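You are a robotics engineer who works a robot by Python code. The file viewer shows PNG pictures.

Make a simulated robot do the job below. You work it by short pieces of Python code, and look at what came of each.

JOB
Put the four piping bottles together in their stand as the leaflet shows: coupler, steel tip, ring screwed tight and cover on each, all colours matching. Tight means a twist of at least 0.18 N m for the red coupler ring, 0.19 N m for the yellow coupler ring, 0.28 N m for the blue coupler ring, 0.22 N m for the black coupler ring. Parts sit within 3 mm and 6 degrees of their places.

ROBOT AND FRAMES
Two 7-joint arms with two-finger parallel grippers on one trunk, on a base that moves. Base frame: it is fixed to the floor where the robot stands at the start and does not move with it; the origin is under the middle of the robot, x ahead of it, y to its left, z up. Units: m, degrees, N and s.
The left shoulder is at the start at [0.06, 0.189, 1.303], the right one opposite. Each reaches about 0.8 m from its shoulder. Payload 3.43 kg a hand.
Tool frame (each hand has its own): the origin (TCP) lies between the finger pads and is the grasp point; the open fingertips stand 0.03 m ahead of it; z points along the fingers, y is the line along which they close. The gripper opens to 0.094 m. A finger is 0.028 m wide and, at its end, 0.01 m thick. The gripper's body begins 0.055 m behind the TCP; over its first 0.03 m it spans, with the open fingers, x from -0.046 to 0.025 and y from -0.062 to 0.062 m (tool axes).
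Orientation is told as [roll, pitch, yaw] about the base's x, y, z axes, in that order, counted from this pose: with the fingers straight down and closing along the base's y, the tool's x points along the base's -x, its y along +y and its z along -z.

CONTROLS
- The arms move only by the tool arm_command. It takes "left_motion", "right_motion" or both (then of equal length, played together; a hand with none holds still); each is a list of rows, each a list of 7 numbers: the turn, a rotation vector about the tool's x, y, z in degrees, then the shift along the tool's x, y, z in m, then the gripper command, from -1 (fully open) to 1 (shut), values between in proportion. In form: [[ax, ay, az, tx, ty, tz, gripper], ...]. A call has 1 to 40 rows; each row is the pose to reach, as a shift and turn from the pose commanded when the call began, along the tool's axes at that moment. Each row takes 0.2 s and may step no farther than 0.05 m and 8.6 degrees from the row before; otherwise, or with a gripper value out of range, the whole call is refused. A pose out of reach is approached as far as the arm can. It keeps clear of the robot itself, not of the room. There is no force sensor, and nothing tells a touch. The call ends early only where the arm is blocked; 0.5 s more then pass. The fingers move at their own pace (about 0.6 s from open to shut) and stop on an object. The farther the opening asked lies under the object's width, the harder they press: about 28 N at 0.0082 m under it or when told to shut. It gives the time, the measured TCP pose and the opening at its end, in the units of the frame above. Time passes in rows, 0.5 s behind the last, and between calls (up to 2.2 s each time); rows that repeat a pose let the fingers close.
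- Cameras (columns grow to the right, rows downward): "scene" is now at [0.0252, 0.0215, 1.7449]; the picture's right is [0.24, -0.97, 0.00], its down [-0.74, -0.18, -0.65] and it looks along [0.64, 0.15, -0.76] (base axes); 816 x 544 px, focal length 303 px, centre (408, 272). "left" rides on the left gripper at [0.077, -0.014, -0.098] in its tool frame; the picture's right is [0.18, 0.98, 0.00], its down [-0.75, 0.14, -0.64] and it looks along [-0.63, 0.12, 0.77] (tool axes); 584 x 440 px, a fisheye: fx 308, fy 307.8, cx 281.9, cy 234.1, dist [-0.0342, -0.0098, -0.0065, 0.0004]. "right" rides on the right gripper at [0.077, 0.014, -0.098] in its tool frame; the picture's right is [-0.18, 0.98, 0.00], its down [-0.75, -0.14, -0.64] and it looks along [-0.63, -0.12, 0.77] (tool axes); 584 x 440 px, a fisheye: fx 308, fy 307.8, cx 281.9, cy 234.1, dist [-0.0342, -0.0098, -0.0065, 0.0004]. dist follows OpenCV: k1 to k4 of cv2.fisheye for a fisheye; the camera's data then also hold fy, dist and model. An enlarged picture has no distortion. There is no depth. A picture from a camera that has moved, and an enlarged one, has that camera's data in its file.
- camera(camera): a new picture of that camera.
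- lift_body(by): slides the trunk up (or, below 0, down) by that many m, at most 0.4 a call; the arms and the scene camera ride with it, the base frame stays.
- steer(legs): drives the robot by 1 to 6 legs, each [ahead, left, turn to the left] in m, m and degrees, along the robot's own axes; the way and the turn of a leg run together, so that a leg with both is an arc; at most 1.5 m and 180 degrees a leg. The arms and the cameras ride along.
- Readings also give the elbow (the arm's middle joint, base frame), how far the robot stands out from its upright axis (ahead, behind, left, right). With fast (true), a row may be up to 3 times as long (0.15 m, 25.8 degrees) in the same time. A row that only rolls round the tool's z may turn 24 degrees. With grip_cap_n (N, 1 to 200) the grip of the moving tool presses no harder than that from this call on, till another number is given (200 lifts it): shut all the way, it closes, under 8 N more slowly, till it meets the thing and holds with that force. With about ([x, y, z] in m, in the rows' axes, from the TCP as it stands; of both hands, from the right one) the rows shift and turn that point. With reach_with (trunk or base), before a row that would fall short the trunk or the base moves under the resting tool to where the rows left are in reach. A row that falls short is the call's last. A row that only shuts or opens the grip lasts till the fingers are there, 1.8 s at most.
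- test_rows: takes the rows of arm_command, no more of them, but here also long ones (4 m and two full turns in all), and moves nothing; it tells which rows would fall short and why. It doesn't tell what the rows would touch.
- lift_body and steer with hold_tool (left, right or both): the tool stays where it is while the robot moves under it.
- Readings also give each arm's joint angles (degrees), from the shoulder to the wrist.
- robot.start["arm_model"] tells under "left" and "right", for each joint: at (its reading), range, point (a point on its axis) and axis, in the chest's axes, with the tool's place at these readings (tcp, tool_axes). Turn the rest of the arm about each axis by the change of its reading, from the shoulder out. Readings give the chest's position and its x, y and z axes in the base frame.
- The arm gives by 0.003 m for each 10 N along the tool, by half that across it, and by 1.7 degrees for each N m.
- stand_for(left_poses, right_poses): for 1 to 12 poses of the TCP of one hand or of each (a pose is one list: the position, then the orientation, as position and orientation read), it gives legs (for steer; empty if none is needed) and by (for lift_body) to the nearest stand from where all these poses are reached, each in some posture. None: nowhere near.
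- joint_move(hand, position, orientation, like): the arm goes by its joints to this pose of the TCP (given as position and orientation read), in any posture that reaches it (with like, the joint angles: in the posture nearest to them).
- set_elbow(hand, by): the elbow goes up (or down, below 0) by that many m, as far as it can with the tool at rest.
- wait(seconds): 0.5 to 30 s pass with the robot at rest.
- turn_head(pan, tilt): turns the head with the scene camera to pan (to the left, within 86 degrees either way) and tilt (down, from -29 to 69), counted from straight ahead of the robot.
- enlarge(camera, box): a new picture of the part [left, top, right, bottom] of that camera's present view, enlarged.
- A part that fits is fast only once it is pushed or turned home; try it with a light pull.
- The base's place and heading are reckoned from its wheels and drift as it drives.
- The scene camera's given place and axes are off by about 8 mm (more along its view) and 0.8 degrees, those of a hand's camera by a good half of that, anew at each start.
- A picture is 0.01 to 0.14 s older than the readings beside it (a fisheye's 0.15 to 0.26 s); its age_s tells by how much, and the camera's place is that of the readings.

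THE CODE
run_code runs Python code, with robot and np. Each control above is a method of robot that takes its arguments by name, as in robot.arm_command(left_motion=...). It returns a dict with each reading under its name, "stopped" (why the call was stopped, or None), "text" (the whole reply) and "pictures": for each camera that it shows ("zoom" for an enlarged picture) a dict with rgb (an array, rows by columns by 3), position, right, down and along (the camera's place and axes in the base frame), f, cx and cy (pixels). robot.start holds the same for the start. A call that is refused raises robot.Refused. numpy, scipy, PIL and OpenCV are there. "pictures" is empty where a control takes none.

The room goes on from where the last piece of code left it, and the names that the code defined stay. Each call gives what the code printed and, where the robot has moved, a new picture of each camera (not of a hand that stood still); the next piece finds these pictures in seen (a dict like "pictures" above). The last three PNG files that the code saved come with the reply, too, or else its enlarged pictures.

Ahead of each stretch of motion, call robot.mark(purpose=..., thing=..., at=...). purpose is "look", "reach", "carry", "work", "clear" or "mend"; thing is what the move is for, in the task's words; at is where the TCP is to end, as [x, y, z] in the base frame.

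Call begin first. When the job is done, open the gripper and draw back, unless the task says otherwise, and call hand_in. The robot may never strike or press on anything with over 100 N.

Request:
begin()

```text
The code runs in /workdir/runs/start0.
clock: 0.0
left_position: [0.4974, 0.3304, 1.109]
left_orientation: [0.0, 0.2, -0.2]
left_finger_gap: 0.0941
left_joint angles: [17.8, 42.9, 6.9, 88.7, 0.0, 41.5, -17.8]
left_elbow: [0.2994, 0.266, 1.4915]
right_position: [0.3495, -0.0221, 1.2005]
right_orientation: [-0.1, 0.1, -0.1]
right_finger_gap: 0.0941
right_joint angles: [-29.8, 11.9, 11.8, 115.5, 0.0, 40.7, 29.9]
right_elbow: [0.1749, -0.1218, 1.5915]
trunk travel left (down, up): [-0.875, 0.115]
robot x, y, heading: [-0.0021, -0.0023, 0.2]
stands out: [0.548, 0.254, 0.392, 0.277]
chest position: [0.0035, 0.0021, 1.3016]
chest axes: [[1.0, 0.0, -0.0016], [0.0, 1.0, -0.0009], [0.0016, 0.0009, 1.0]]
head pan, tilt: [13.7, 49.1]
at 0 s; pictures: scene, right, left
```

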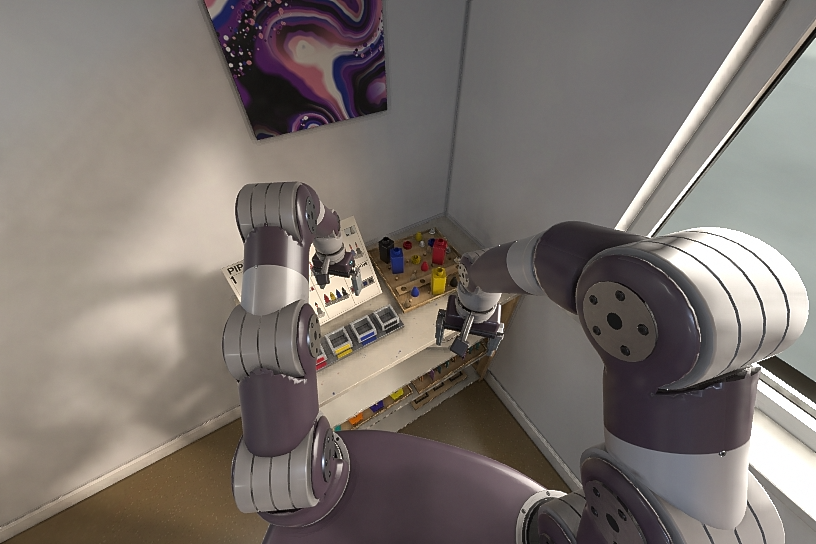

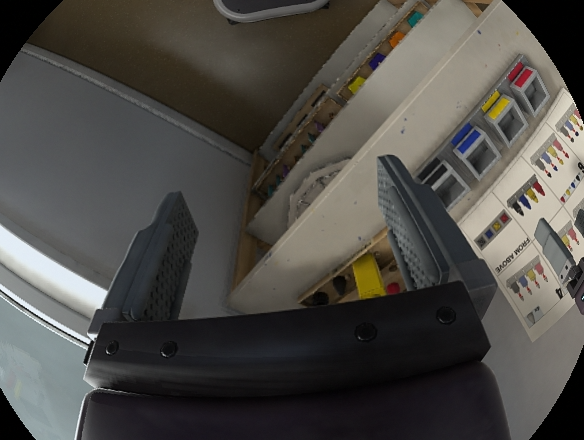

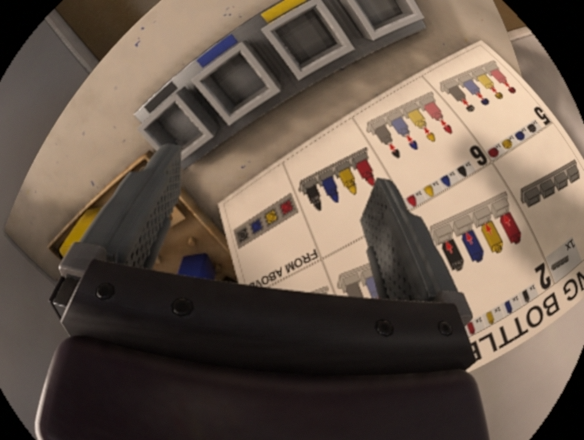

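```python
import numpy as np, cv2
from PIL import Image
print({k:(v if k not in('pictures',) else None) for k,v in robot.start.items()})
for k,p in robot.start['pictures'].items():
    print(k,{a:b for a,b in p.items() if a!='rgb'})
r=robot.enlarge(camera='scene',box=[360,215,480,315])
p=r['pictures']['zoom'];print(p['rgb'].shape,{a:b for a,b in p.items() if a!='rgb'})
r=robot.enlarge(camera='scene',box=[290,205,410,325])
r=robot.enlarge(camera='scene',box=[300,290,420,380])
```

```text
{'stopped': None, 'text': 'clock: 0.0\nleft_position: [0.4974, 0.3304, 1.109]\nleft_orientation: [0.0, 0.2, -0.2]\nleft_finger_gap: 0.0941\nleft_joint angles: [17.8, 42.9, 6.9, 88.7, 0.0, 41.5, -17.8]\nleft_elbow: [0.2994, 0.266, 1.4915]\nright_position: [0.3495, -0.0221, 1.2005]\nright_orientation: [-0.1, 0.1, -0.1]\nright_finger_gap: 0.0941\nright_joint angles: [-29.8, 11.9, 11.8, 115.5, 0.0, 40.7, 29.9]\nright_elbow: [0.1749, -0.1218, 1.5915]\ntrunk travel left (down, up): [-0.875, 0.115]\nrobot x, y, heading: [-0.0021, -0.0023, 0.2]\nstands out: [0.548, 0.254, 0.392, 0.277]\nchest position: [0.0035, 0.0021, 1.3016]\nchest axes: [[1.0, 0.0, -0.0016], [0.0, 1.0, -0.0009], [0.0016, 0.0009, 1.0]]\nhead pan, tilt: [13.7, 49.1]', 'clock': 0.0, 'left_position': [0.4974, 0.3304, 1.109], 'left_orientation': [0.0, 0.2, -0.2], 'left_finger_gap': 0.0941, 'left_joint angles': [17.8, 42.9, 6.9, 88.7, 0.0, 41.5, -17.8], 'left_elbow': [0.2994, 0.266, 1.4915], 'right_position': [0.3495, -0.0221, 1.2005], 'right_orientation': [-0.1, 0.1, -0.1], 'right_finger_gap': 0.0941, 'right_joint angles': [-29.8, 11.9, 11.8, 115.5, 0.0, 40.7, 29.9], 'right_elbow': [0.1749, -0.1218, 1.5915], 'trunk travel left (down, up)': [-0.875, 0.115], 'robot x, y, heading': [-0.0021, -0.0023, 0.2], 'stands out': [0.548, 0.254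, 0.392, 0.277], 'chest position': [0.0035, 0.0021, 1.3016], 'chest axes': [[1.0, 0.0, -0.0016], [0.0, 1.0, -0.0009], [0.0016, 0.0009, 1.0]], 'head pan, tilt': [13.7, 49.1], 'pictures': None, 'arm_model': {'left': {'at': [17.82, 42.89, 6.89, 88.65, 0.01, 41.53, -17.83], 'range': [[-129.0, 129.0], [-18.0, 155.0], [-26.0, 95.0], [2.0, 147.0], [-164.0, 164.0], [-115.0, 55.0], [-172.0, 172.0]], 'point': [[0.058, 0.1878, -0.0993], [0.0579, 0.1877, 0.0007], [0.1605, 0.2207, 0.1172], [0.2971, 0.2645, 0.1935], [0.3766, 0.2901, 0.1519], [0.493, 0.3276, 0.0145], [0.4931, 0.3276, -0.0555]], 'axis': [[-0.0016, -0.0009, 1.0], [-0.306, 0.952, 0.0003], [-0.306, 0.952, 0.0003], [-0.306, 0.952, 0.0003], [-0.6329, -0.2037, 0.747], [-0.3061, 0.952, 0.0002], [-0.0024, -0.001, 1.0]], 'slides': [False, False, False, False, False, False, False], 'tcp': [0.4935, 0.3278, -0.1905], 'tool_axes': [[-1.0, 0.0, -0.0024], [0.0, 1.0, 0.001], [0.0024, 0.001, -1.0]]}, 'right': {'at': [-29.83, 11.93, 11.84, 115.5, -0.03, 40.7, 29.85], 'range': [[-129.0, 129.0], [-18.0, 155.0], [-26.0, 95.0], [2.0, 147.0], [-164.0, 164.0], [-115.0, 55.0], [-172.0, 172.0]], 'point': [[0.058, -0.1899, -0.0997], [0.0579, -0.19, 0.0003], [0.0861, -0.1738, 0.1557], [0.1689, -0.1263, 0.2872], [0.2407, -0.0851, 0.2444], [0.3451, -0.0252, 0.1053], [0.3452, -0.0252, 0.0353]], 'axis': [[0.0016, 0.0009, -1.0], [-0.4975, 0.8675, -0.0001], [-0.4975, 0.8675, -0.0001], [-0.4975, 0.8675, -0.0001], [0.5673, 0.3253, -0.7566], [-0.4979, 0.8673, -0.0004], [0.0023, 0.0008, -1.0]], 'slides': [False, False, False, False, False, False, False], 'tcp': [0.3455, -0.0251, -0.0997], 'tool_axes': [[-1.0, -0.0001, -0.0023], [-0.0001, 1.0, 0.0008], [0.0023, 0.0008, -1.0]]}}}
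scene {'position': array([0.0252, 0.0215, 1.7449]), 'right': array([ 2.360e-01, -9.717e-01,  5.000e-04]), 'down': array([-0.7355, -0.179 , -0.6534]), 'along': array([ 0.635 ,  0.1539, -0.757 ]), 'f': 302.8, 'cx': 408.0, 'cy': 272.0, 'age_s': 0.048}
right {'position': array([ 0.2736, -0.0075,  1.2996]), 'right': array([1.854e-01, 9.826e-01, 2.000e-04]), 'down': array([ 0.7533, -0.1423,  0.642 ]), 'along': array([ 0.6309, -0.1188, -0.7667]), 'f': 308.0, 'cx': 281.9, 'cy': 234.1, 'fy': 307.8, 'dist': array([-0.0342, -0.0098, -0.0065,  0.0004]), 'model': 'fisheye', 'age_s': 0.252}
left {'position': array([0.4206, 0.3156, 1.2091]), 'right': array([-0.1831,  0.9831, -0.0021]), 'down': array([0.7547, 0.1419, 0.6405]), 'along': array([ 0.63  ,  0.1157, -0.768 ]), 'f': 308.0, 'cx': 281.9, 'cy': 234.1, 'fy': 307.8, 'dist': array([-0.0342, -0.0098, -0.0065,  0.0004]), 'model': 'fisheye', 'age_s': 0.225}
(544, 816, 3) {'position': array([0.0252, 0.0215, 1.7449]), 'right': array([ 2.360e-01, -9.717e-01,  5.000e-04]), 'down': array([-0.7355, -0.179 , -0.6534]), 'along': array([ 0.635 ,  0.1539, -0.757 ]), 'f': 1647.4, 'cx': 342.7, 'cy': 310.1, 'age_s': 0.048}
at 0 s; pictures: 002_zoom.png, 003_zoom.png, 004_zoom.png
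```

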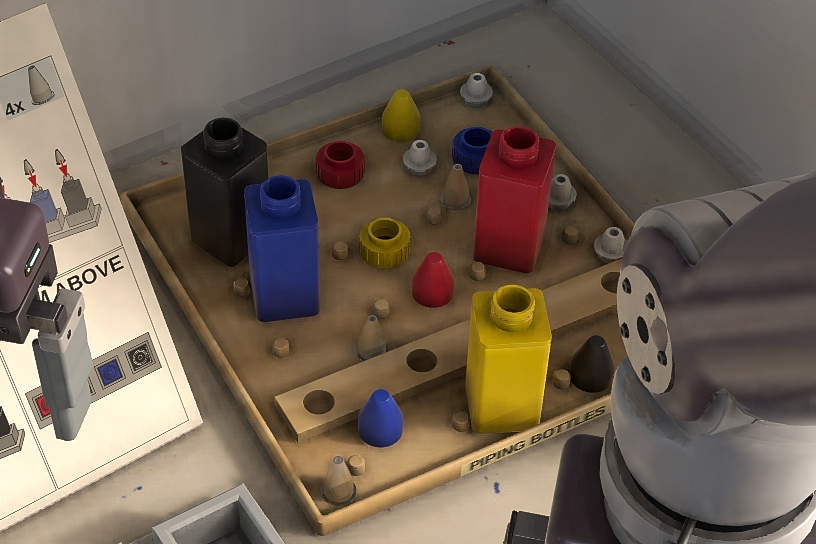

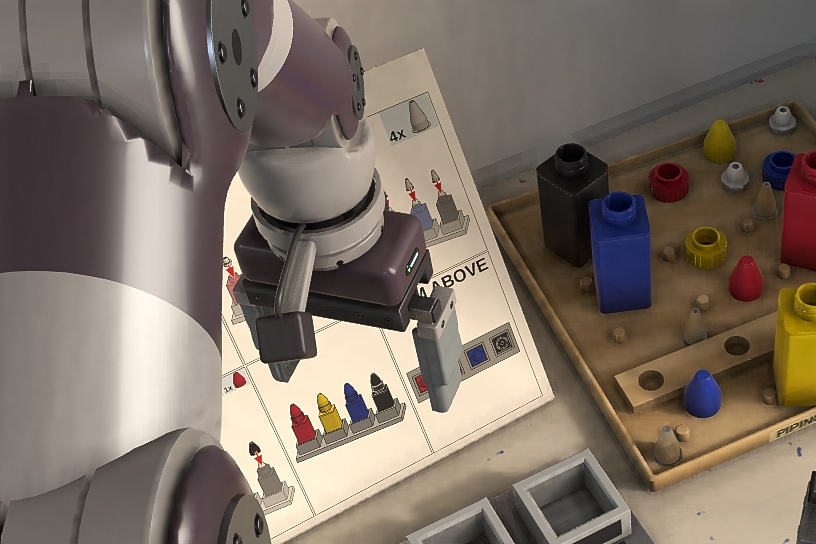

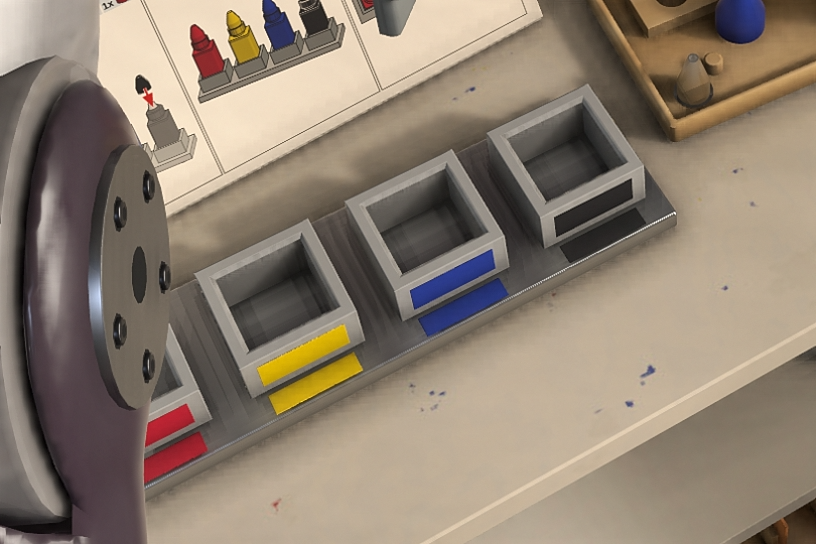

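```python
def zoom(cam,box,rot=0,name=None):
    r=robot.enlarge(camera=cam,box=box)
    p=r['pictures']['zoom']
    im=Image.fromarray(p['rgb'])
    if rot: im=im.rotate(rot,expand=True,resample=Image.BICUBIC)
    if name: im.save(name)
    return p
a=zoom('left',[340,40,584,220],180,'a.png')
b=zoom('left',[400,170,584,370],180,'b.png')
c=zoom('left',[210,120,420,310],180,'c.png')
print({k:v for k,v in a.items() if k!='rgb'},a['rgb'].shape)
```

```text
{'position': array([0.4206, 0.3156, 1.2091]), 'right': array([-0.1831,  0.9831, -0.0021]), 'down': array([0.7547, 0.1419, 0.6405]), 'along': array([ 0.63  ,  0.1157, -0.768 ]), 'f': 278.4, 'cx': -13.2, 'cy': 596.8, 'age_s': 0.225} (584, 584, 3)
at 0 s; pictures: a.png, b.png, c.png
```

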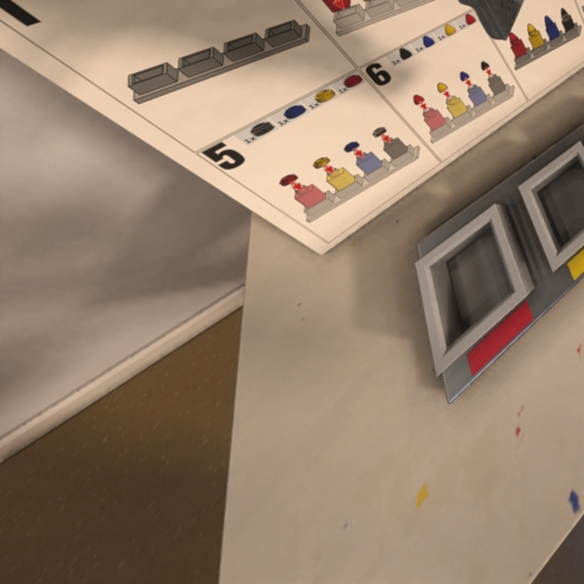

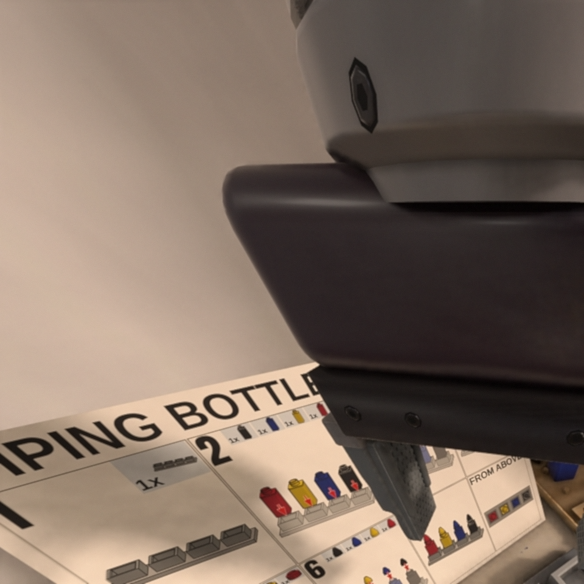

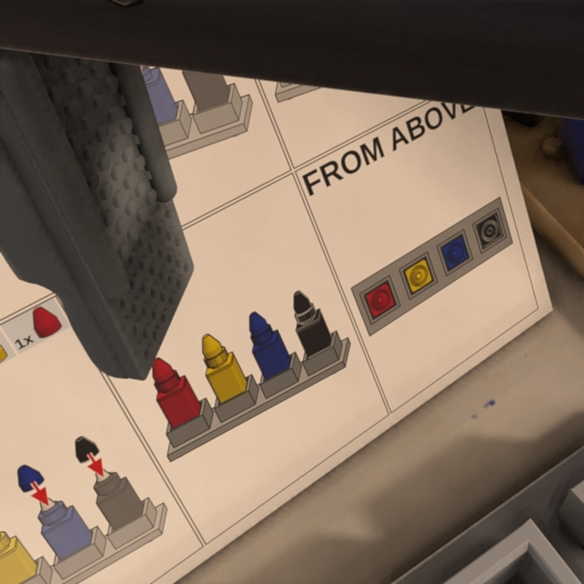

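```python
a=zoom('right',[480,90,584,300],0,'a.png')
b=zoom('scene',[305,210,380,285],0,'b.png')
c=zoom('right',[290,220,410,320],180,'c.png')
```

```text
at 0 s; pictures: a.png, b.png, c.png
```

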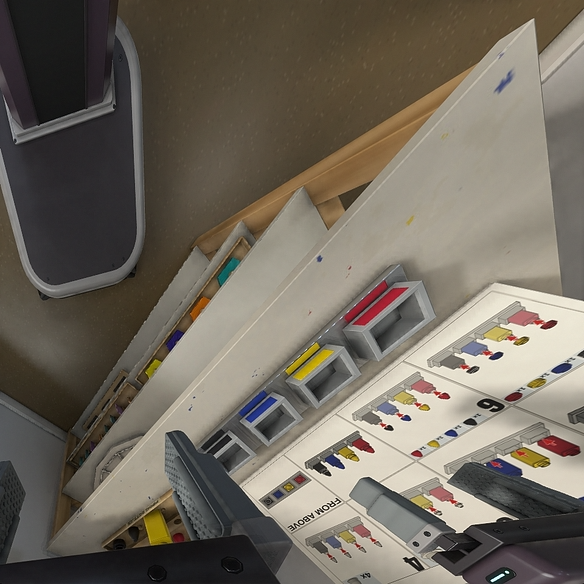

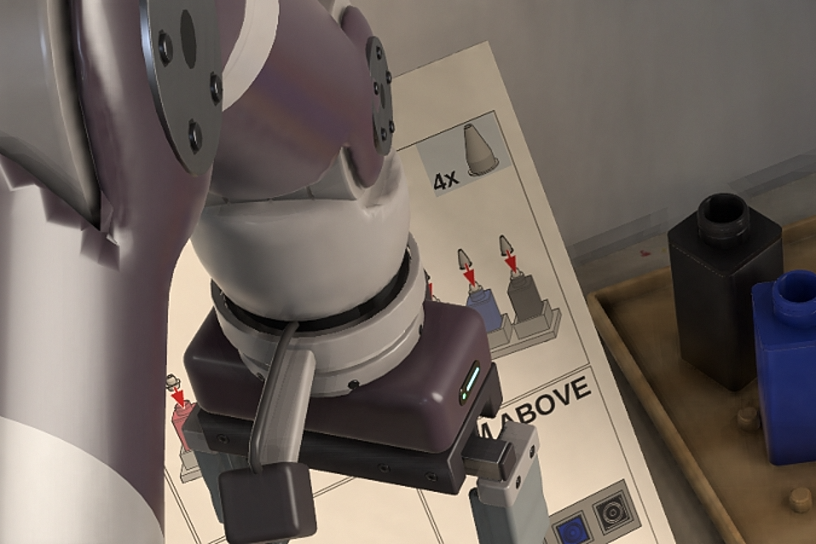

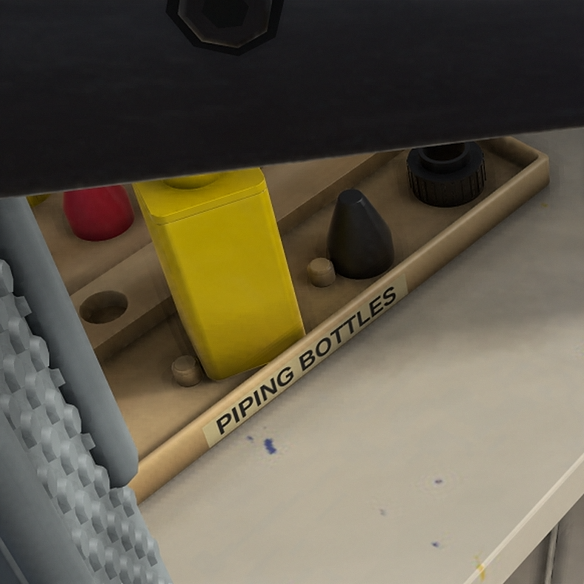

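```python
from scipy.spatial.transform import Rotation as Rot
from scipy.optimize import least_squares
from PIL import ImageDraw
import pickle, time
R0=np.diag([-1.,1,-1])
def ori2R(o): return Rot.from_euler('xyz',o,degrees=True).as_matrix()@R0
def R2ori(R): return Rot.from_matrix(R@R0.T).as_euler('xyz',degrees=True)
def camR(p): return np.array([p['right'],p['down'],p['along']]).T
def ray_c(p,uv):
    u,v=uv
    if p.get('model')=='fisheye':
        x=(u-p['cx'])/p['f'];y=(v-p['cy'])/p['fy'];rd=np.hypot(x,y);k=p['dist'];th=rd
        for _ in range(30):
            th=th-(th*(1+k[0]*th**2+k[1]*th**4+k[2]*th**6+k[3]*th**8)-rd)/(1+3*k[0]*th**2+5*k[1]*th**4+7*k[2]*th**6+9*k[3]*th**8)
        d=np.array([np.sin(th)*x/max(rd,1e-9),np.sin(th)*y/max(rd,1e-9),np.cos(th)])
    else:
        d=np.array([(u-p['cx'])/p['f'],(v-p['cy'])/p['f'],1.]);d/=np.linalg.norm(d)
    return d
def ray(p,uv):
    d=camR(p)@ray_c(p,uv);return np.array(p['position']),d/np.linalg.norm(d)
def proj(p,X):
    X=np.atleast_2d(X);c=(X-p['position'])@camR(p)
    if p.get('model')=='fisheye':
        r=np.hypot(c[:,0],c[:,1]);th=np.arctan2(r,c[:,2]);k=p['dist']
        rd=th*(1+k[0]*th**2+k[1]*th**4+k[2]*th**6+k[3]*th**8)
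        return np.c_[p['cx']+p['f']*rd*c[:,0]/np.maximum(r,1e-9),p['cy']+p['fy']*rd*c[:,1]/np.maximum(r,1e-9)]
    return np.c_[p['cx']+p['f']*c[:,0]/c[:,2],p['cy']+p['f']*c[:,1]/c[:,2]]
def atz(p,uv,z):
    o,d=ray(p,uv);return o+d*(z-o[2])/d[2]
def tri(obs):
    A=np.zeros((3,3));b=np.zeros(3);rs=[ray(p,uv) for p,uv in obs]
    for o,d in rs:
        M=np.eye(3)-np.outer(d,d);A+=M;b+=M@o
    X=np.linalg.solve(A,b)
    return X,[round(float(np.linalg.norm(np.cross(X-o,d)))*1000,1) for o,d in rs]
np.set_printoptions(precision=4,suppress=True,linewidth=160)
S0=robot.start['pictures']
z_st=zoom('scene',[300,290,420,380],0,'a.png')
z_stL=zoom('left',[125,0,345,165],0,'b.png')
z_stR=zoom('right',[420,50,550,215],0,'c.png')
```

```text
at 0 s; pictures: a.png, b.png, c.png
```

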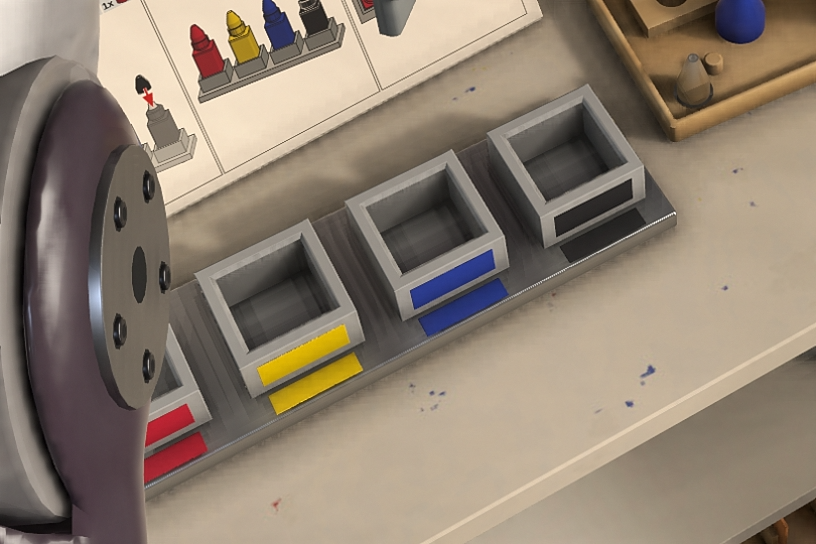

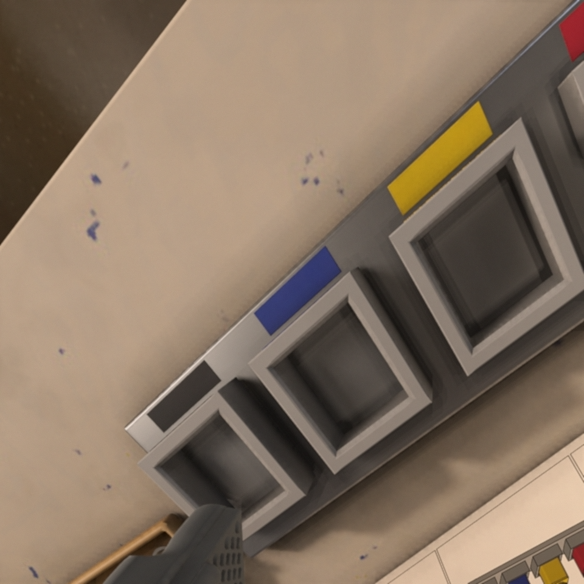

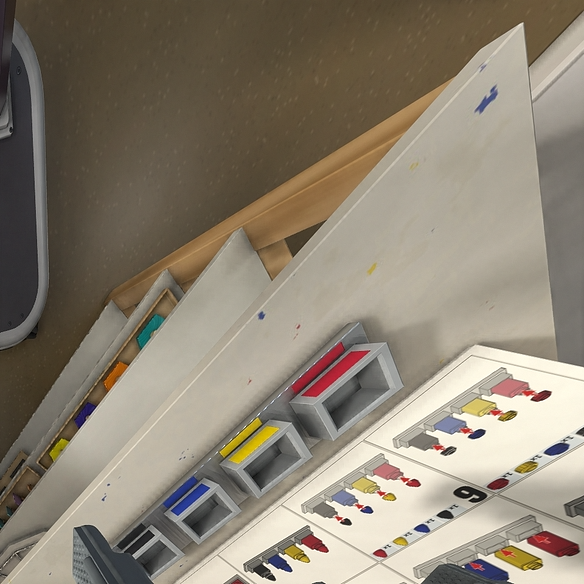

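```python
for n,a,b in [('yNL',(245,372),(521,118)),('yNR',(357,311),(390,236)),('yFR',(308,219),(469,375)),('bNL',(395,292),(353,269)),('bNR',(506,236),(248,364)),('bFR',(453,150),(335,474)),('bFL',(345,202),(432,401)),
   ('spot1',(648,371),(93,231)),('spot2',(630,404),(96,180)),('spot3',(725,288),(61,351)),('spot4',(472,90),(363,557)),('baseNR',(675,213),(125,428))]:
    print(n,*tri([(z_st,a),(z_stL,b)]))
z_tr=zoom('scene',[375,222,475,312],0,'a.png')
print(z_tr['f'])
```

```text
yNL [0.3814 0.3446 0.8818] [0.2, 0.2]
yNR [0.4276 0.2982 0.8849] [2.8, 2.8]
yFR [0.4786 0.3475 0.8733] [2.6, 2.6]
bNL [0.4425 0.2826 0.8857] [3.0, 3.0]
bNR [0.4883 0.2349 0.8908] [5.4, 5.4]
bFR [0.5373 0.2816 0.8848] [6.1, 6.1]
bFL [0.4935 0.3305 0.8755] [3.8, 3.8]
spot1 [0.4515 0.1481 0.848 ] [5.5, 5.5]
spot2 [0.4315 0.1527 0.8465] [5.1, 5.1]
spot3 [0.5092 0.12   0.8497] [6.4, 6.4]
spot4 [0.6113 0.3001 0.8359] [7.6, 7.6]
baseNR [0.5395 0.1559 0.8655] [6.6, 6.6]
1830.4
at 0 s; pictures: a.png
```

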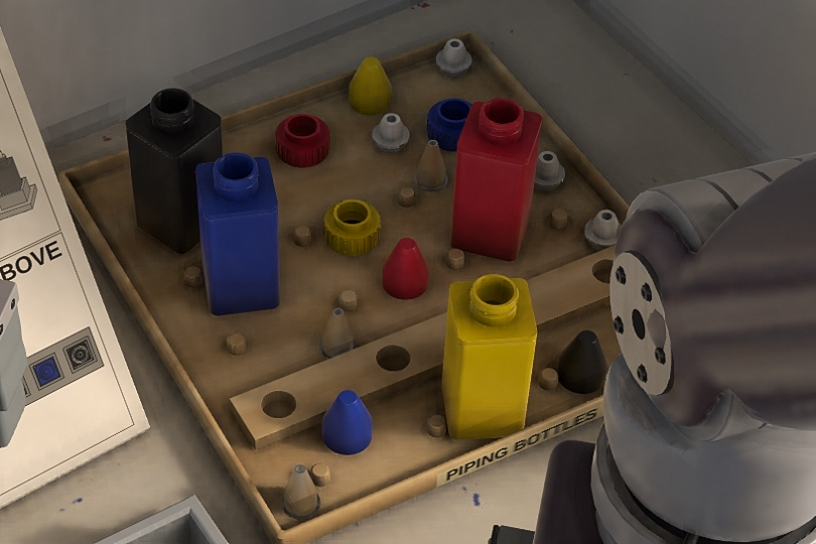

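```python
zt=0.855
for n,uv in dict(trayNL=(292,543),trayFL=(62,180),trayFR=(468,42),black=(178,228),blue=(243,293),red=(488,238),yellow=(487,415),
   ringR=(302,150),ringY=(352,238),ringB=(453,132),covY=(370,100),covR=(406,280),covB=(347,436),covK=(583,376),
   cp1=(454,66),cp2=(391,142),cp3=(547,182),cp4=(605,240),tip1=(431,178),tip2=(337,343),tip3=(302,503)).items():
    print(n,atz(z_tr,uv,zt))
sc=S0['scene']
for n,uv,z in [('wallfloor L',(0,530),0),('wallfloor L2',(240,415),0),('right wall floor',(490,385),0),('rw2',(580,490),0),('table corner',(446,214),0.85),('table NR',(517,296),0.85),('table front',(320,400),.85),('table front2',(430,345),.85)]:
    print(n,atz(sc,uv,z))
Image.fromarray(sc['rgb']).resize((1632,1088),Image.BICUBIC).save('a.png')
```

```text
trayNL [0.5916 0.1665 0.855 ]
trayFL [0.8394 0.3894 0.855 ]
trayFR [1.0444 0.146  0.855 ]
black [0.8151 0.3001 0.855 ]
blue [0.7698 0.2433 0.855 ]
red [0.8549 0.098  0.855 ]
yellow [0.7096 0.0732 0.855 ]
ringR [0.9063 0.2374 0.855 ]
ringY [0.8336 0.1856 0.855 ]
ringB [0.9486 0.1392 0.855 ]
covY [0.9668 0.2025 0.855 ]
covR [0.8056 0.1433 0.855 ]
covB [0.6739 0.1527 0.855 ]
covK [0.7536 0.0206 0.855 ]
cp1 [1.0162 0.1512 0.855 ]
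cp2 [0.9286 0.1792 0.855 ]
cp3 [0.9157 0.068  0.855 ]
cp4 [0.8714 0.0225 0.855 ]
tip1 [0.9007 0.1455 0.855 ]
tip2 [0.7434 0.1749 0.855 ]
tip3 [0.62   0.1675 0.855 ]
wallfloor L [-0.3859  1.7615 -0.    ]
wallfloor L2 [0.2818 1.0176 0.    ]
right wall floor [ 0.7653 -0.2855  0.    ]
rw2 [ 0.3658 -0.7278  0.    ]
table corner [1.1662 0.1153 0.85  ]
table NR [ 0.7575 -0.211   0.85  ]
table front [0.2465 0.3338 0.85  ]
table front2 [0.4899 0.0608 0.85  ]
at 0 s; pictures: a.png
```

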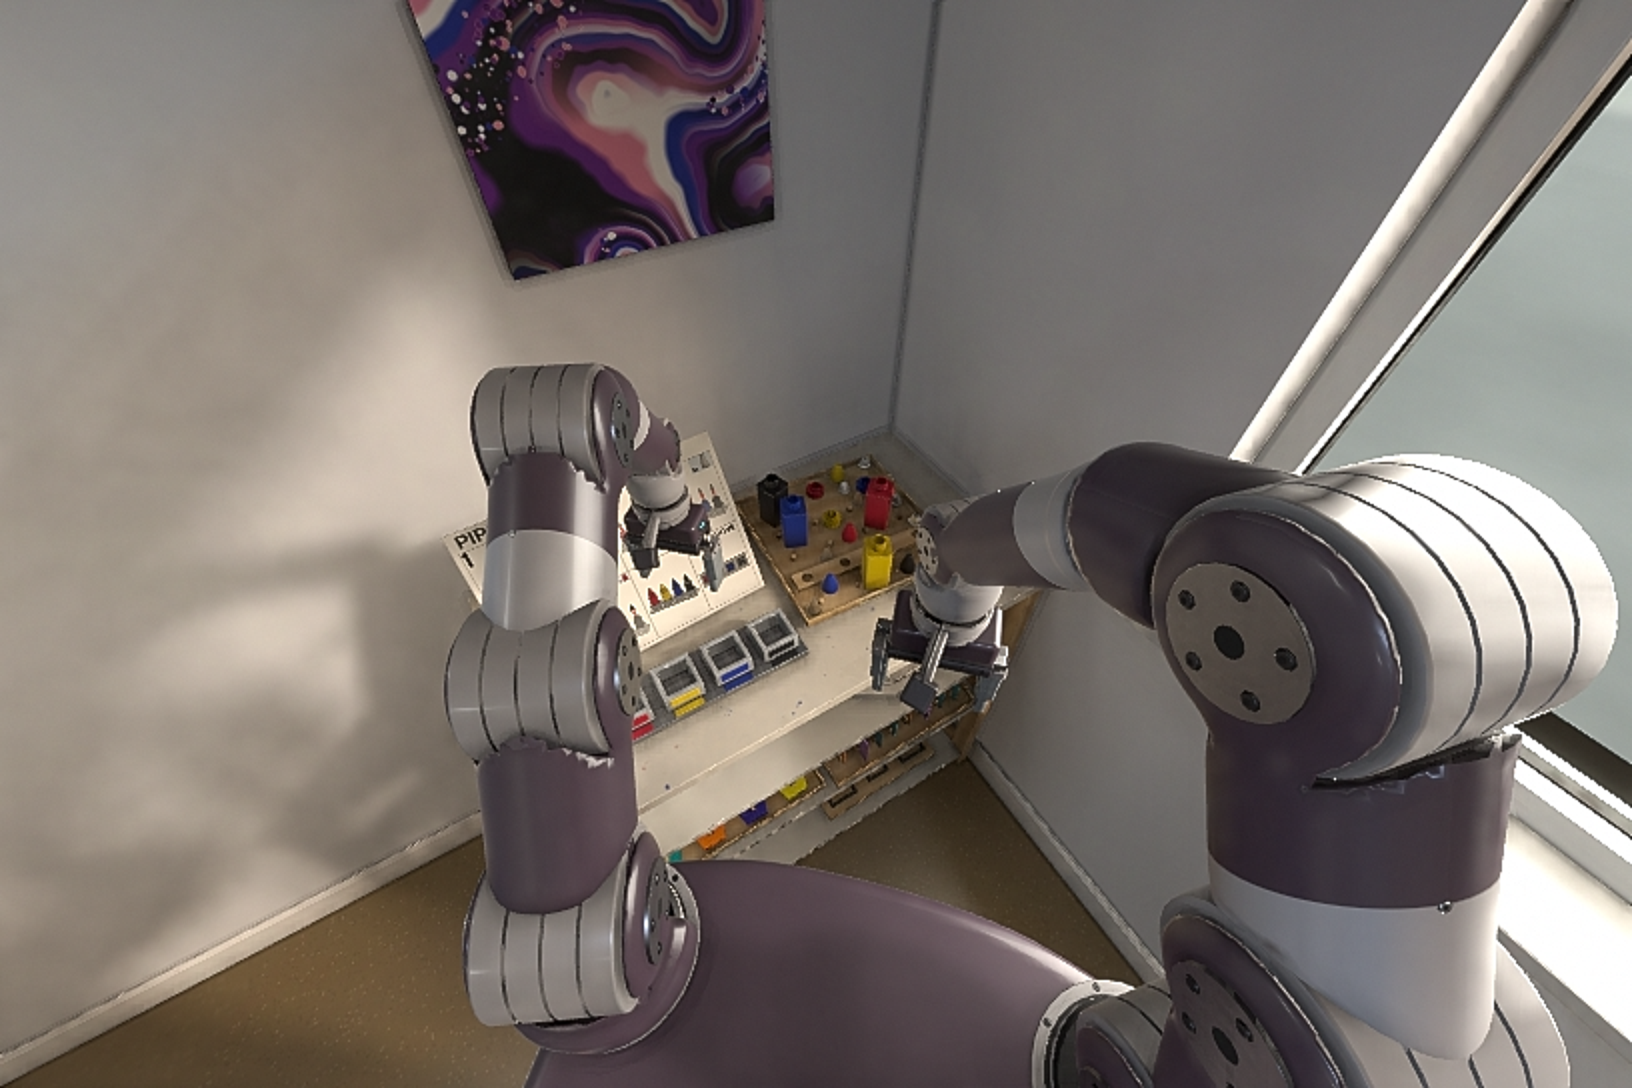

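```python
def topview(p,z,x0,x1,y0,y1,res=0.002,F=None):
    xs=np.arange(x1,x0,-res);ys=np.arange(y1,y0,-res)
    X,Y=np.meshgrid(xs,ys,indexing='ij')
    P=np.c_[X.ravel(),Y.ravel(),np.full(X.size,z)]
    if F is not None: P=F(P)
    uv=proj(p,P).astype(np.float32)
    return cv2.remap(p['rgb'],uv[:,0].reshape(X.shape),uv[:,1].reshape(X.shape),cv2.INTER_CUBIC)
zb=zoom('right',[190,0,350,60],0,'a.png')
zb2=zoom('right',[130,0,430,200],0,'b.png')
Image.fromarray(topview(zb2,0.2,-0.5,0.9,-0.7,0.7)).save('c.png')
P=[[1.016,0.151,0.89,0,0,0],[0.967,0.2,0.89,0,0,0],[0.815,0.3,0.95,0,0,0],[0.37,0.41,0.97,0,0,0],[0.37,0.41,1.08,0,0,0],[0.62,0.167,0.89,0,0,0],[0.8,-0.03,0.89,0,0,0]]
for k in('left_poses','right_poses'):
    try: print(robot.stand_for(**{k:P})['text'])
    except Exception as e: print(e)
```

```text
legs: None
by: None
legs: None
by: None
at 0 s; pictures: scene, a.png, b.png, c.png
```

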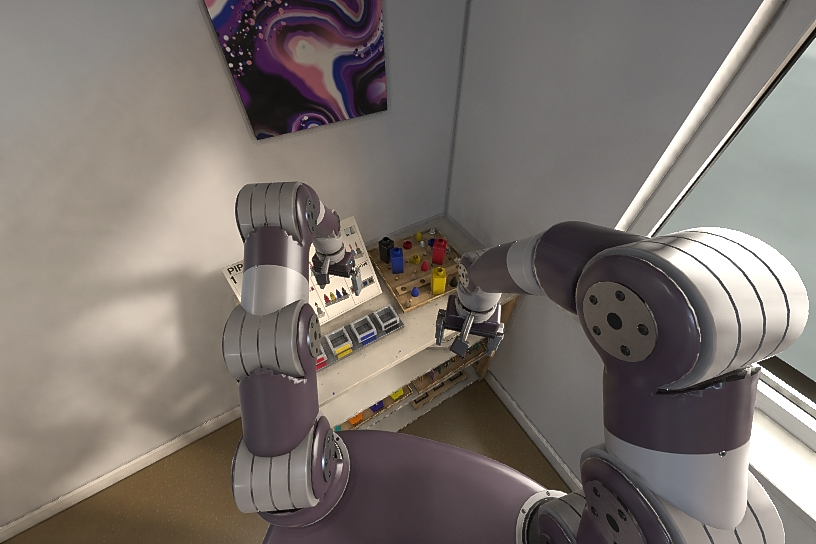

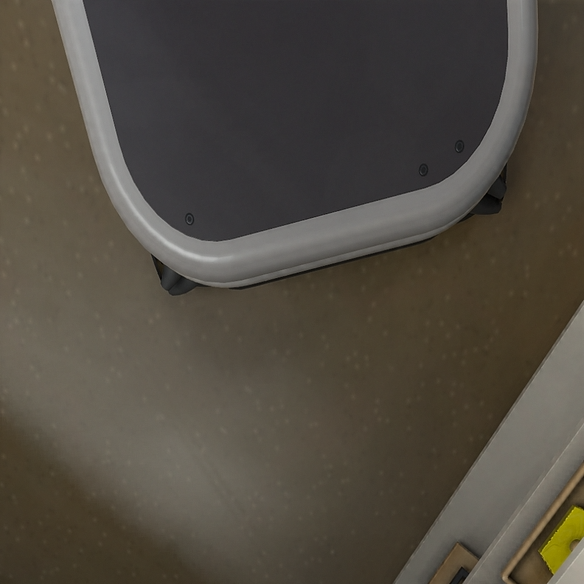

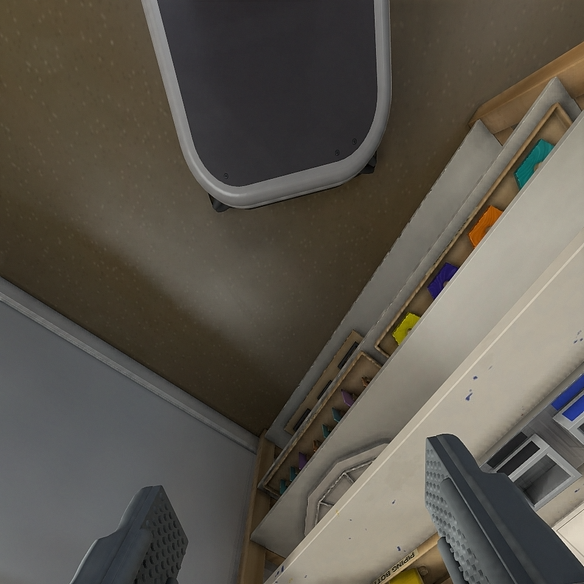

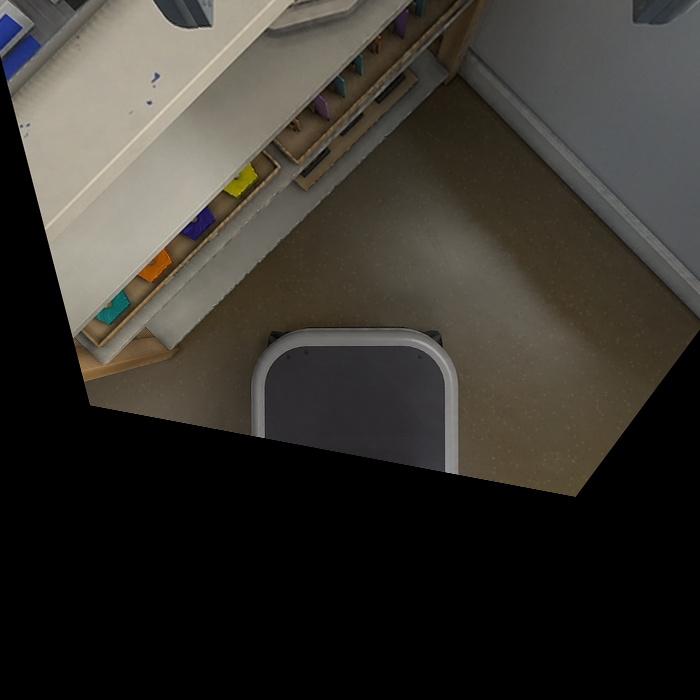

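```python
zs1=zoom('scene',[330,340,510,460],0,'a.png')
zr1=zoom('right',[230,0,420,210],0,'b.png')
zs2=zoom('scene',[560,150,816,544],0,'c.png')
```

```text
at 0 s; pictures: a.png, b.png, c.png
```

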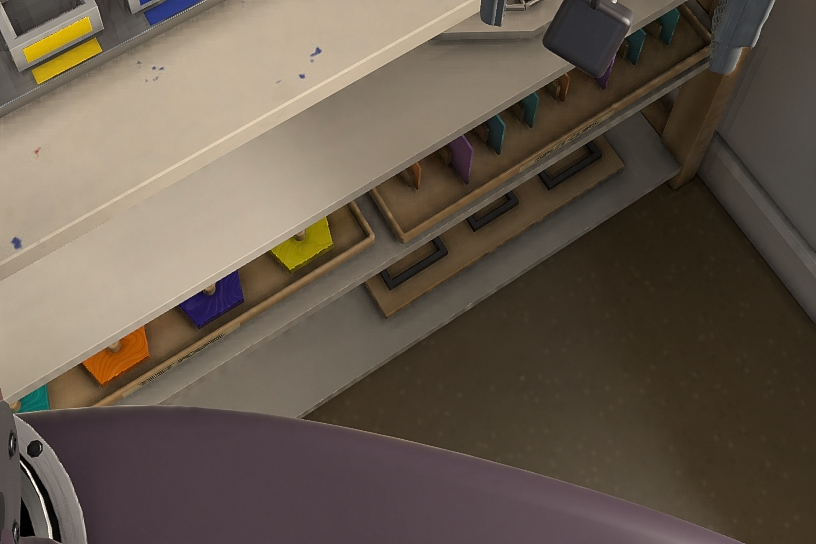

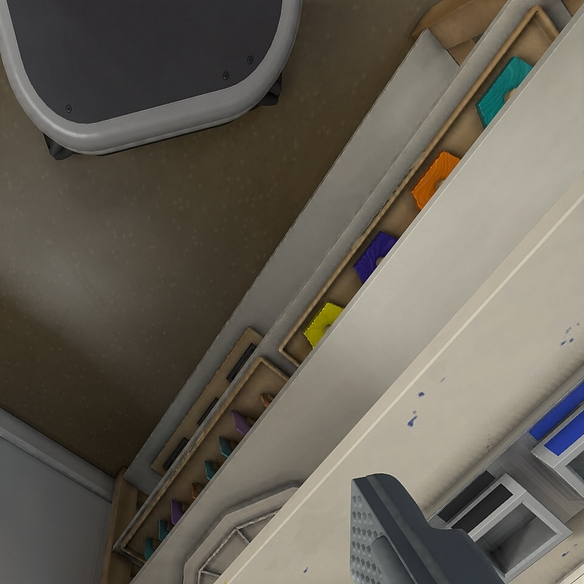

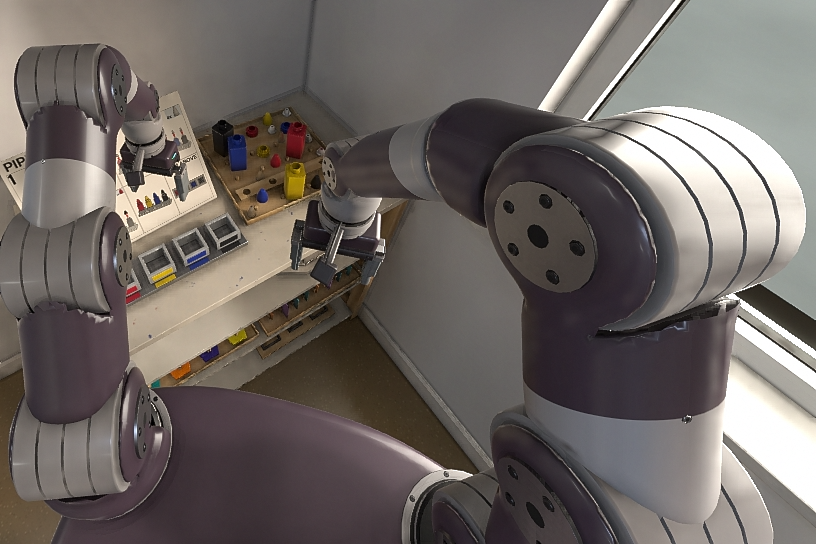

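```python
for n,a,b in [('spot1',(316,51),(413,421)),('spot2',(302,77),(421,394)),('board',(387,315),(252,327)),('t1',(372,238),(279,348)),('t2',(402,241),(261,356)),('leg',(676,189),(121,469))]:
    print(n,*tri([(zs1,a),(zr1,b)]))
def line(pts):
    pts=np.array(pts)[:,:2];d=pts[-1]-pts[0];d/=np.linalg.norm(d);n=np.array([-d[1],d[0]])
    return np.degrees(np.arctan2(d[1],d[0])).round(2), (pts@n).round(4)
print('table top edge scene',line([atz(zs1,uv,0.845) for uv in [(0,266),(470,2)]]))
print('table top edge right',line([atz(zr1,uv,0.845) for uv in [(583,195),(250,560)]]))
print('table top edge left',line([atz(z_stL,uv,0.845) for uv in [(187,0),(0,244)]]))
for z in (0.05,0.1,0.15):
  print(z,'low shelf scene',line([atz(zs1,uv,z) for uv in [(300,418),(678,170)]]),'right',line([atz(zr1,uv,z) for uv in [(424,30),(124,475)]]))
print('legs',atz(zr1,(412,36),0),atz(zr1,(121,469),0),atz(zs1,(676,189),0))
print('wall foot scene',line([atz(zs1,uv,0) for uv in [(815,322),(698,175)]]),'right',line([atz(zb2,uv,0) for uv in [(0,277),(258,436)]]))
print('back wall',line([atz(sc,uv,0) for uv in [(0,541),(240,420)]]))
```

```text
spot1 [0.4559 0.1525 0.851 ] [9.8, 9.8]
spot2 [0.4391 0.1592 0.8416] [10.1, 10.1]
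board [ 0.609   0.1249 -0.2286] [14.5, 14.5]
t1 [0.5602 0.1351 0.1909] [9.7, 9.7]
t2 [0.5767 0.1044 0.157 ] [10.5, 10.5]
leg [ 0.8435 -0.2442 -0.1142] [23.4, 23.4]
table top edge scene (np.float64(-45.36), array([0.4007, 0.4007]))
table top edge right (np.float64(-44.8), array([0.418, 0.418]))
table top edge left (np.float64(-45.52), array([0.4021, 0.4021]))
0.05 low shelf scene (np.float64(-45.2), array([0.3964, 0.3964])) right (np.float64(-45.2), array([0.4248, 0.4248]))
0.1 low shelf scene (np.float64(-45.2), array([0.3856, 0.3856])) right (np.float64(-45.2), array([0.4154, 0.4154]))
0.15 low shelf scene (np.float64(-45.2), array([0.3749, 0.3749])) right (np.float64(-45.2), array([0.4059, 0.4059]))
legs [0.1931 0.4068 0.    ] [ 0.8204 -0.2302  0.    ] [ 0.7698 -0.2229  0.    ]
wall foot scene (np.float64(45.53), array([-0.7415, -0.7415])) right (np.float64(44.97), array([-0.7701, -0.7701]))
back wall (np.float64(-46.9), array([0.8747, 0.8747]))
at 0 s; pictures: none, as the robot has not moved
```

```python
def rd_pose(r,h): return np.array(r[h+'_position']),ori2R(r[h+'_orientation'])
def finger_pts(gap):
    pts={}
    for s in(1,-1):
        for sx in(1,-1):
            for o,t in(('i',0),('o',0.01)):
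                pts[(s,sx,o)]=np.array([sx*0.014,s*(gap/2+t),0.03])
    return pts
def draw(p,Xs,name,scale=1,col=(0,255,0),rot=0,r=2):
    im=Image.fromarray(p['rgb']).resize((p['rgb'].shape[1]*scale,p['rgb'].shape[0]*scale),Image.BICUBIC);d=ImageDraw.Draw(im)
    for uv in proj(p,np.array(Xs)):
        u,v=(uv+0.5)*scale-0.5;d.ellipse([u-r,v-r,u+r,v+r],outline=col)
    if rot: im=im.rotate(rot,expand=True)
    im.save(name)
pR,RR=rd_pose(robot.start,'right');pL,RL=rd_pose(robot.start,'left')
zg=zoom('scene',[420,285,520,365])
draw(zg,[pR+RR@v for v in finger_pts(0.0941).values()],'a.png')
zgl=zoom('scene',[300,240,380,310])
draw(zgl,[pL+RL@v for v in finger_pts(0.0941).values()],'b.png')
draw(S0['right'],[pR+RR@v for v in finger_pts(0.0941).values()],'c.png',2)
```

```text
at 0 s; pictures: a.png, b.png, c.png
```

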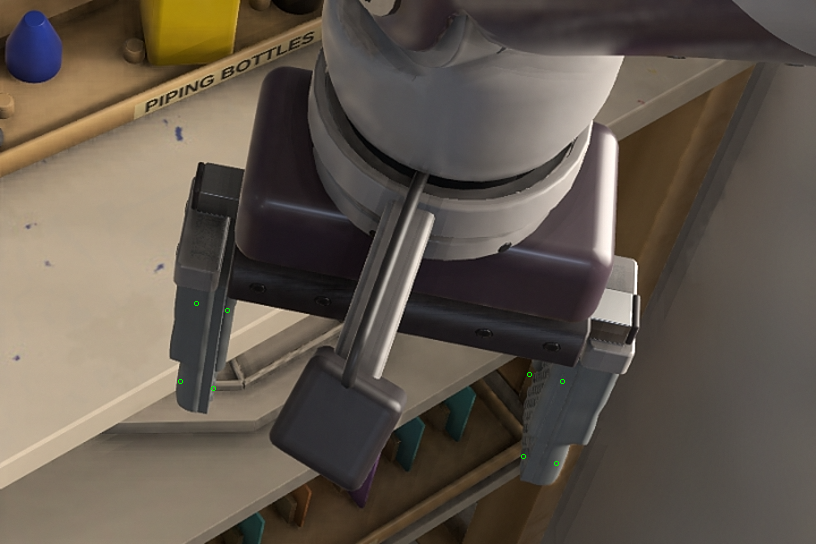

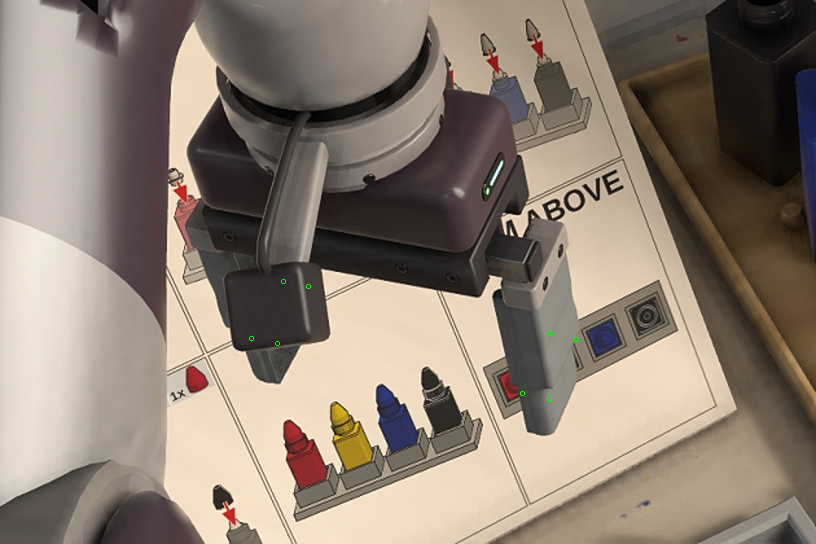

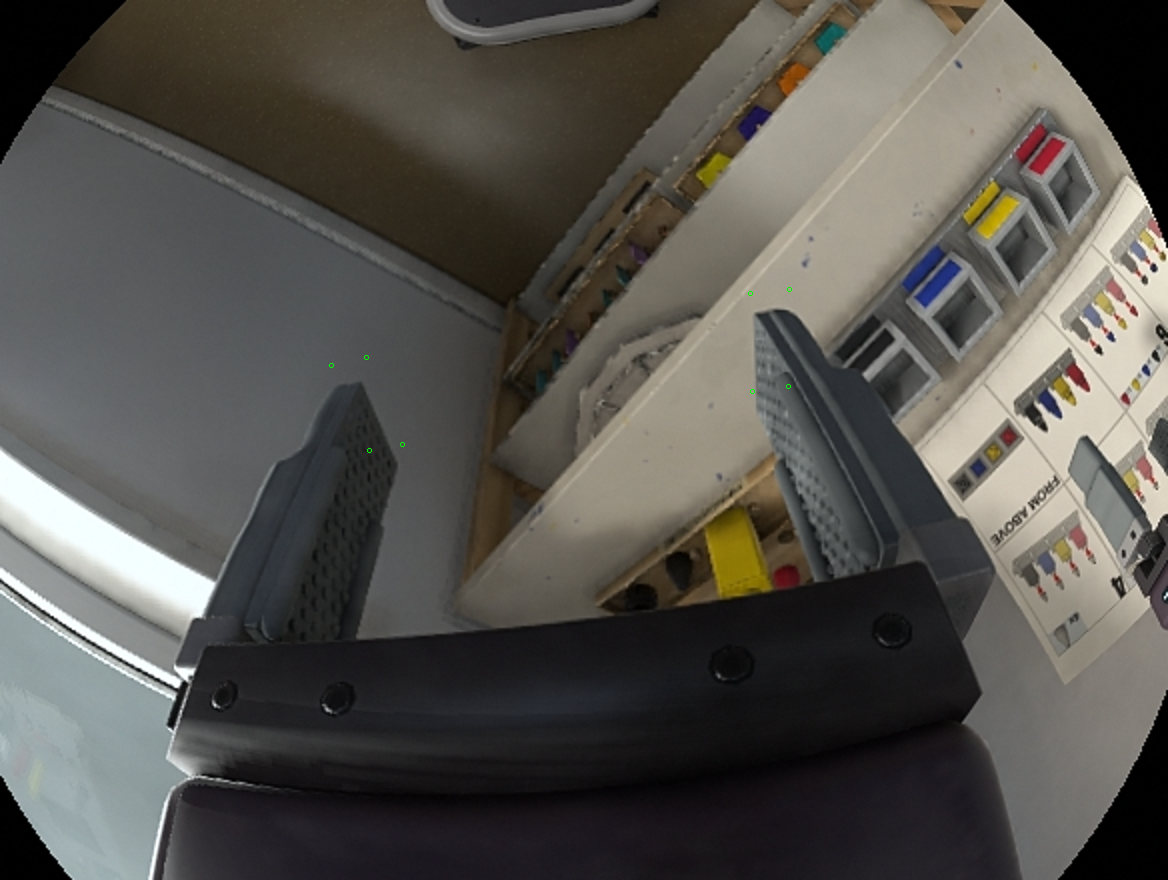

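```python
def strip(p): return {k:v for k,v in p.items() if k!='rgb'}
CAL={c:np.zeros(6) for c in('scene','left','right')}
def corr(p,c,cal=None):
    x=(cal or CAL)[c];Rc=camR(p);q=dict(p)
    # orthonormalise
    U,_,Vt=np.linalg.svd(Rc);Rc=U@Vt
    q['position']=np.array(p['position'])+Rc@x[:3]
    Rn=Rc@Rot.from_rotvec(x[3:]).as_matrix()
    q['right'],q['down'],q['along']=Rn.T
    return q
OBS=[] # (cam,pic,uv,name or xyz,sigma px)
def add(c,p,uv,L,s=1.5): OBS.append((c,strip(p),np.array(uv,float),L,s))
for n,a,b in [('yNL',(245,372),(521,118)),('yNR',(357,311),(390,236)),('yFR',(308,219),(469,375)),('bNL',(395,292),(353,269)),('bNR',(506,236),(248,364)),('bFR',(453,150),(335,474)),('bFL',(345,202),(432,401)),
   ('spot1',(648,371),(93,231)),('spot2',(630,404),(96,180)),('spot3',(725,288),(61,351)),('spot4',(472,90),(363,557)),('baseNR',(675,213),(125,428))]:
    add('scene',z_st,a,n,2);add('left',z_stL,b,n,2)
for n,a,b in [('spot1',(316,51),(413,421)),('spot2',(302,77),(421,394)),('board',(387,315),(252,327)),('t1',(372,238),(279,348)),('t2',(402,241),(261,356))]:
    add('scene',zs1,a,n,2);add('right',zr1,b,n,2)
F=finger_pts(0.0941)
add('scene',zg,(208,413),pR+RR@F[(1,1,'i')],5);add('scene',zg,(521,482),pR+RR@F[(-1,1,'i')],5)
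add('scene',zgl,(277,384),pL+RL@F[(1,1,'i')],5);add('scene',zgl,(527,432),pL+RL@F[(-1,1,'i')],6)
add('right',S0['right'],(180,191),pR+RR@F[(-1,1,'i')],2);add('right',S0['right'],(198.5,232),pR+RR@F[(-1,-1,'i')],2)
add('right',S0['right'],(377.5,156),pR+RR@F[(1,1,'i')],2);add('right',S0['right'],(378,205),pR+RR@F[(1,-1,'i')],2)
zz=zoom('right',[440,90,540,190],0,'a.png')
draw(S0['left'],[pL+RL@v for v in F.values()],'b.png',2)
```

```text
at 0 s; pictures: a.png, b.png
```

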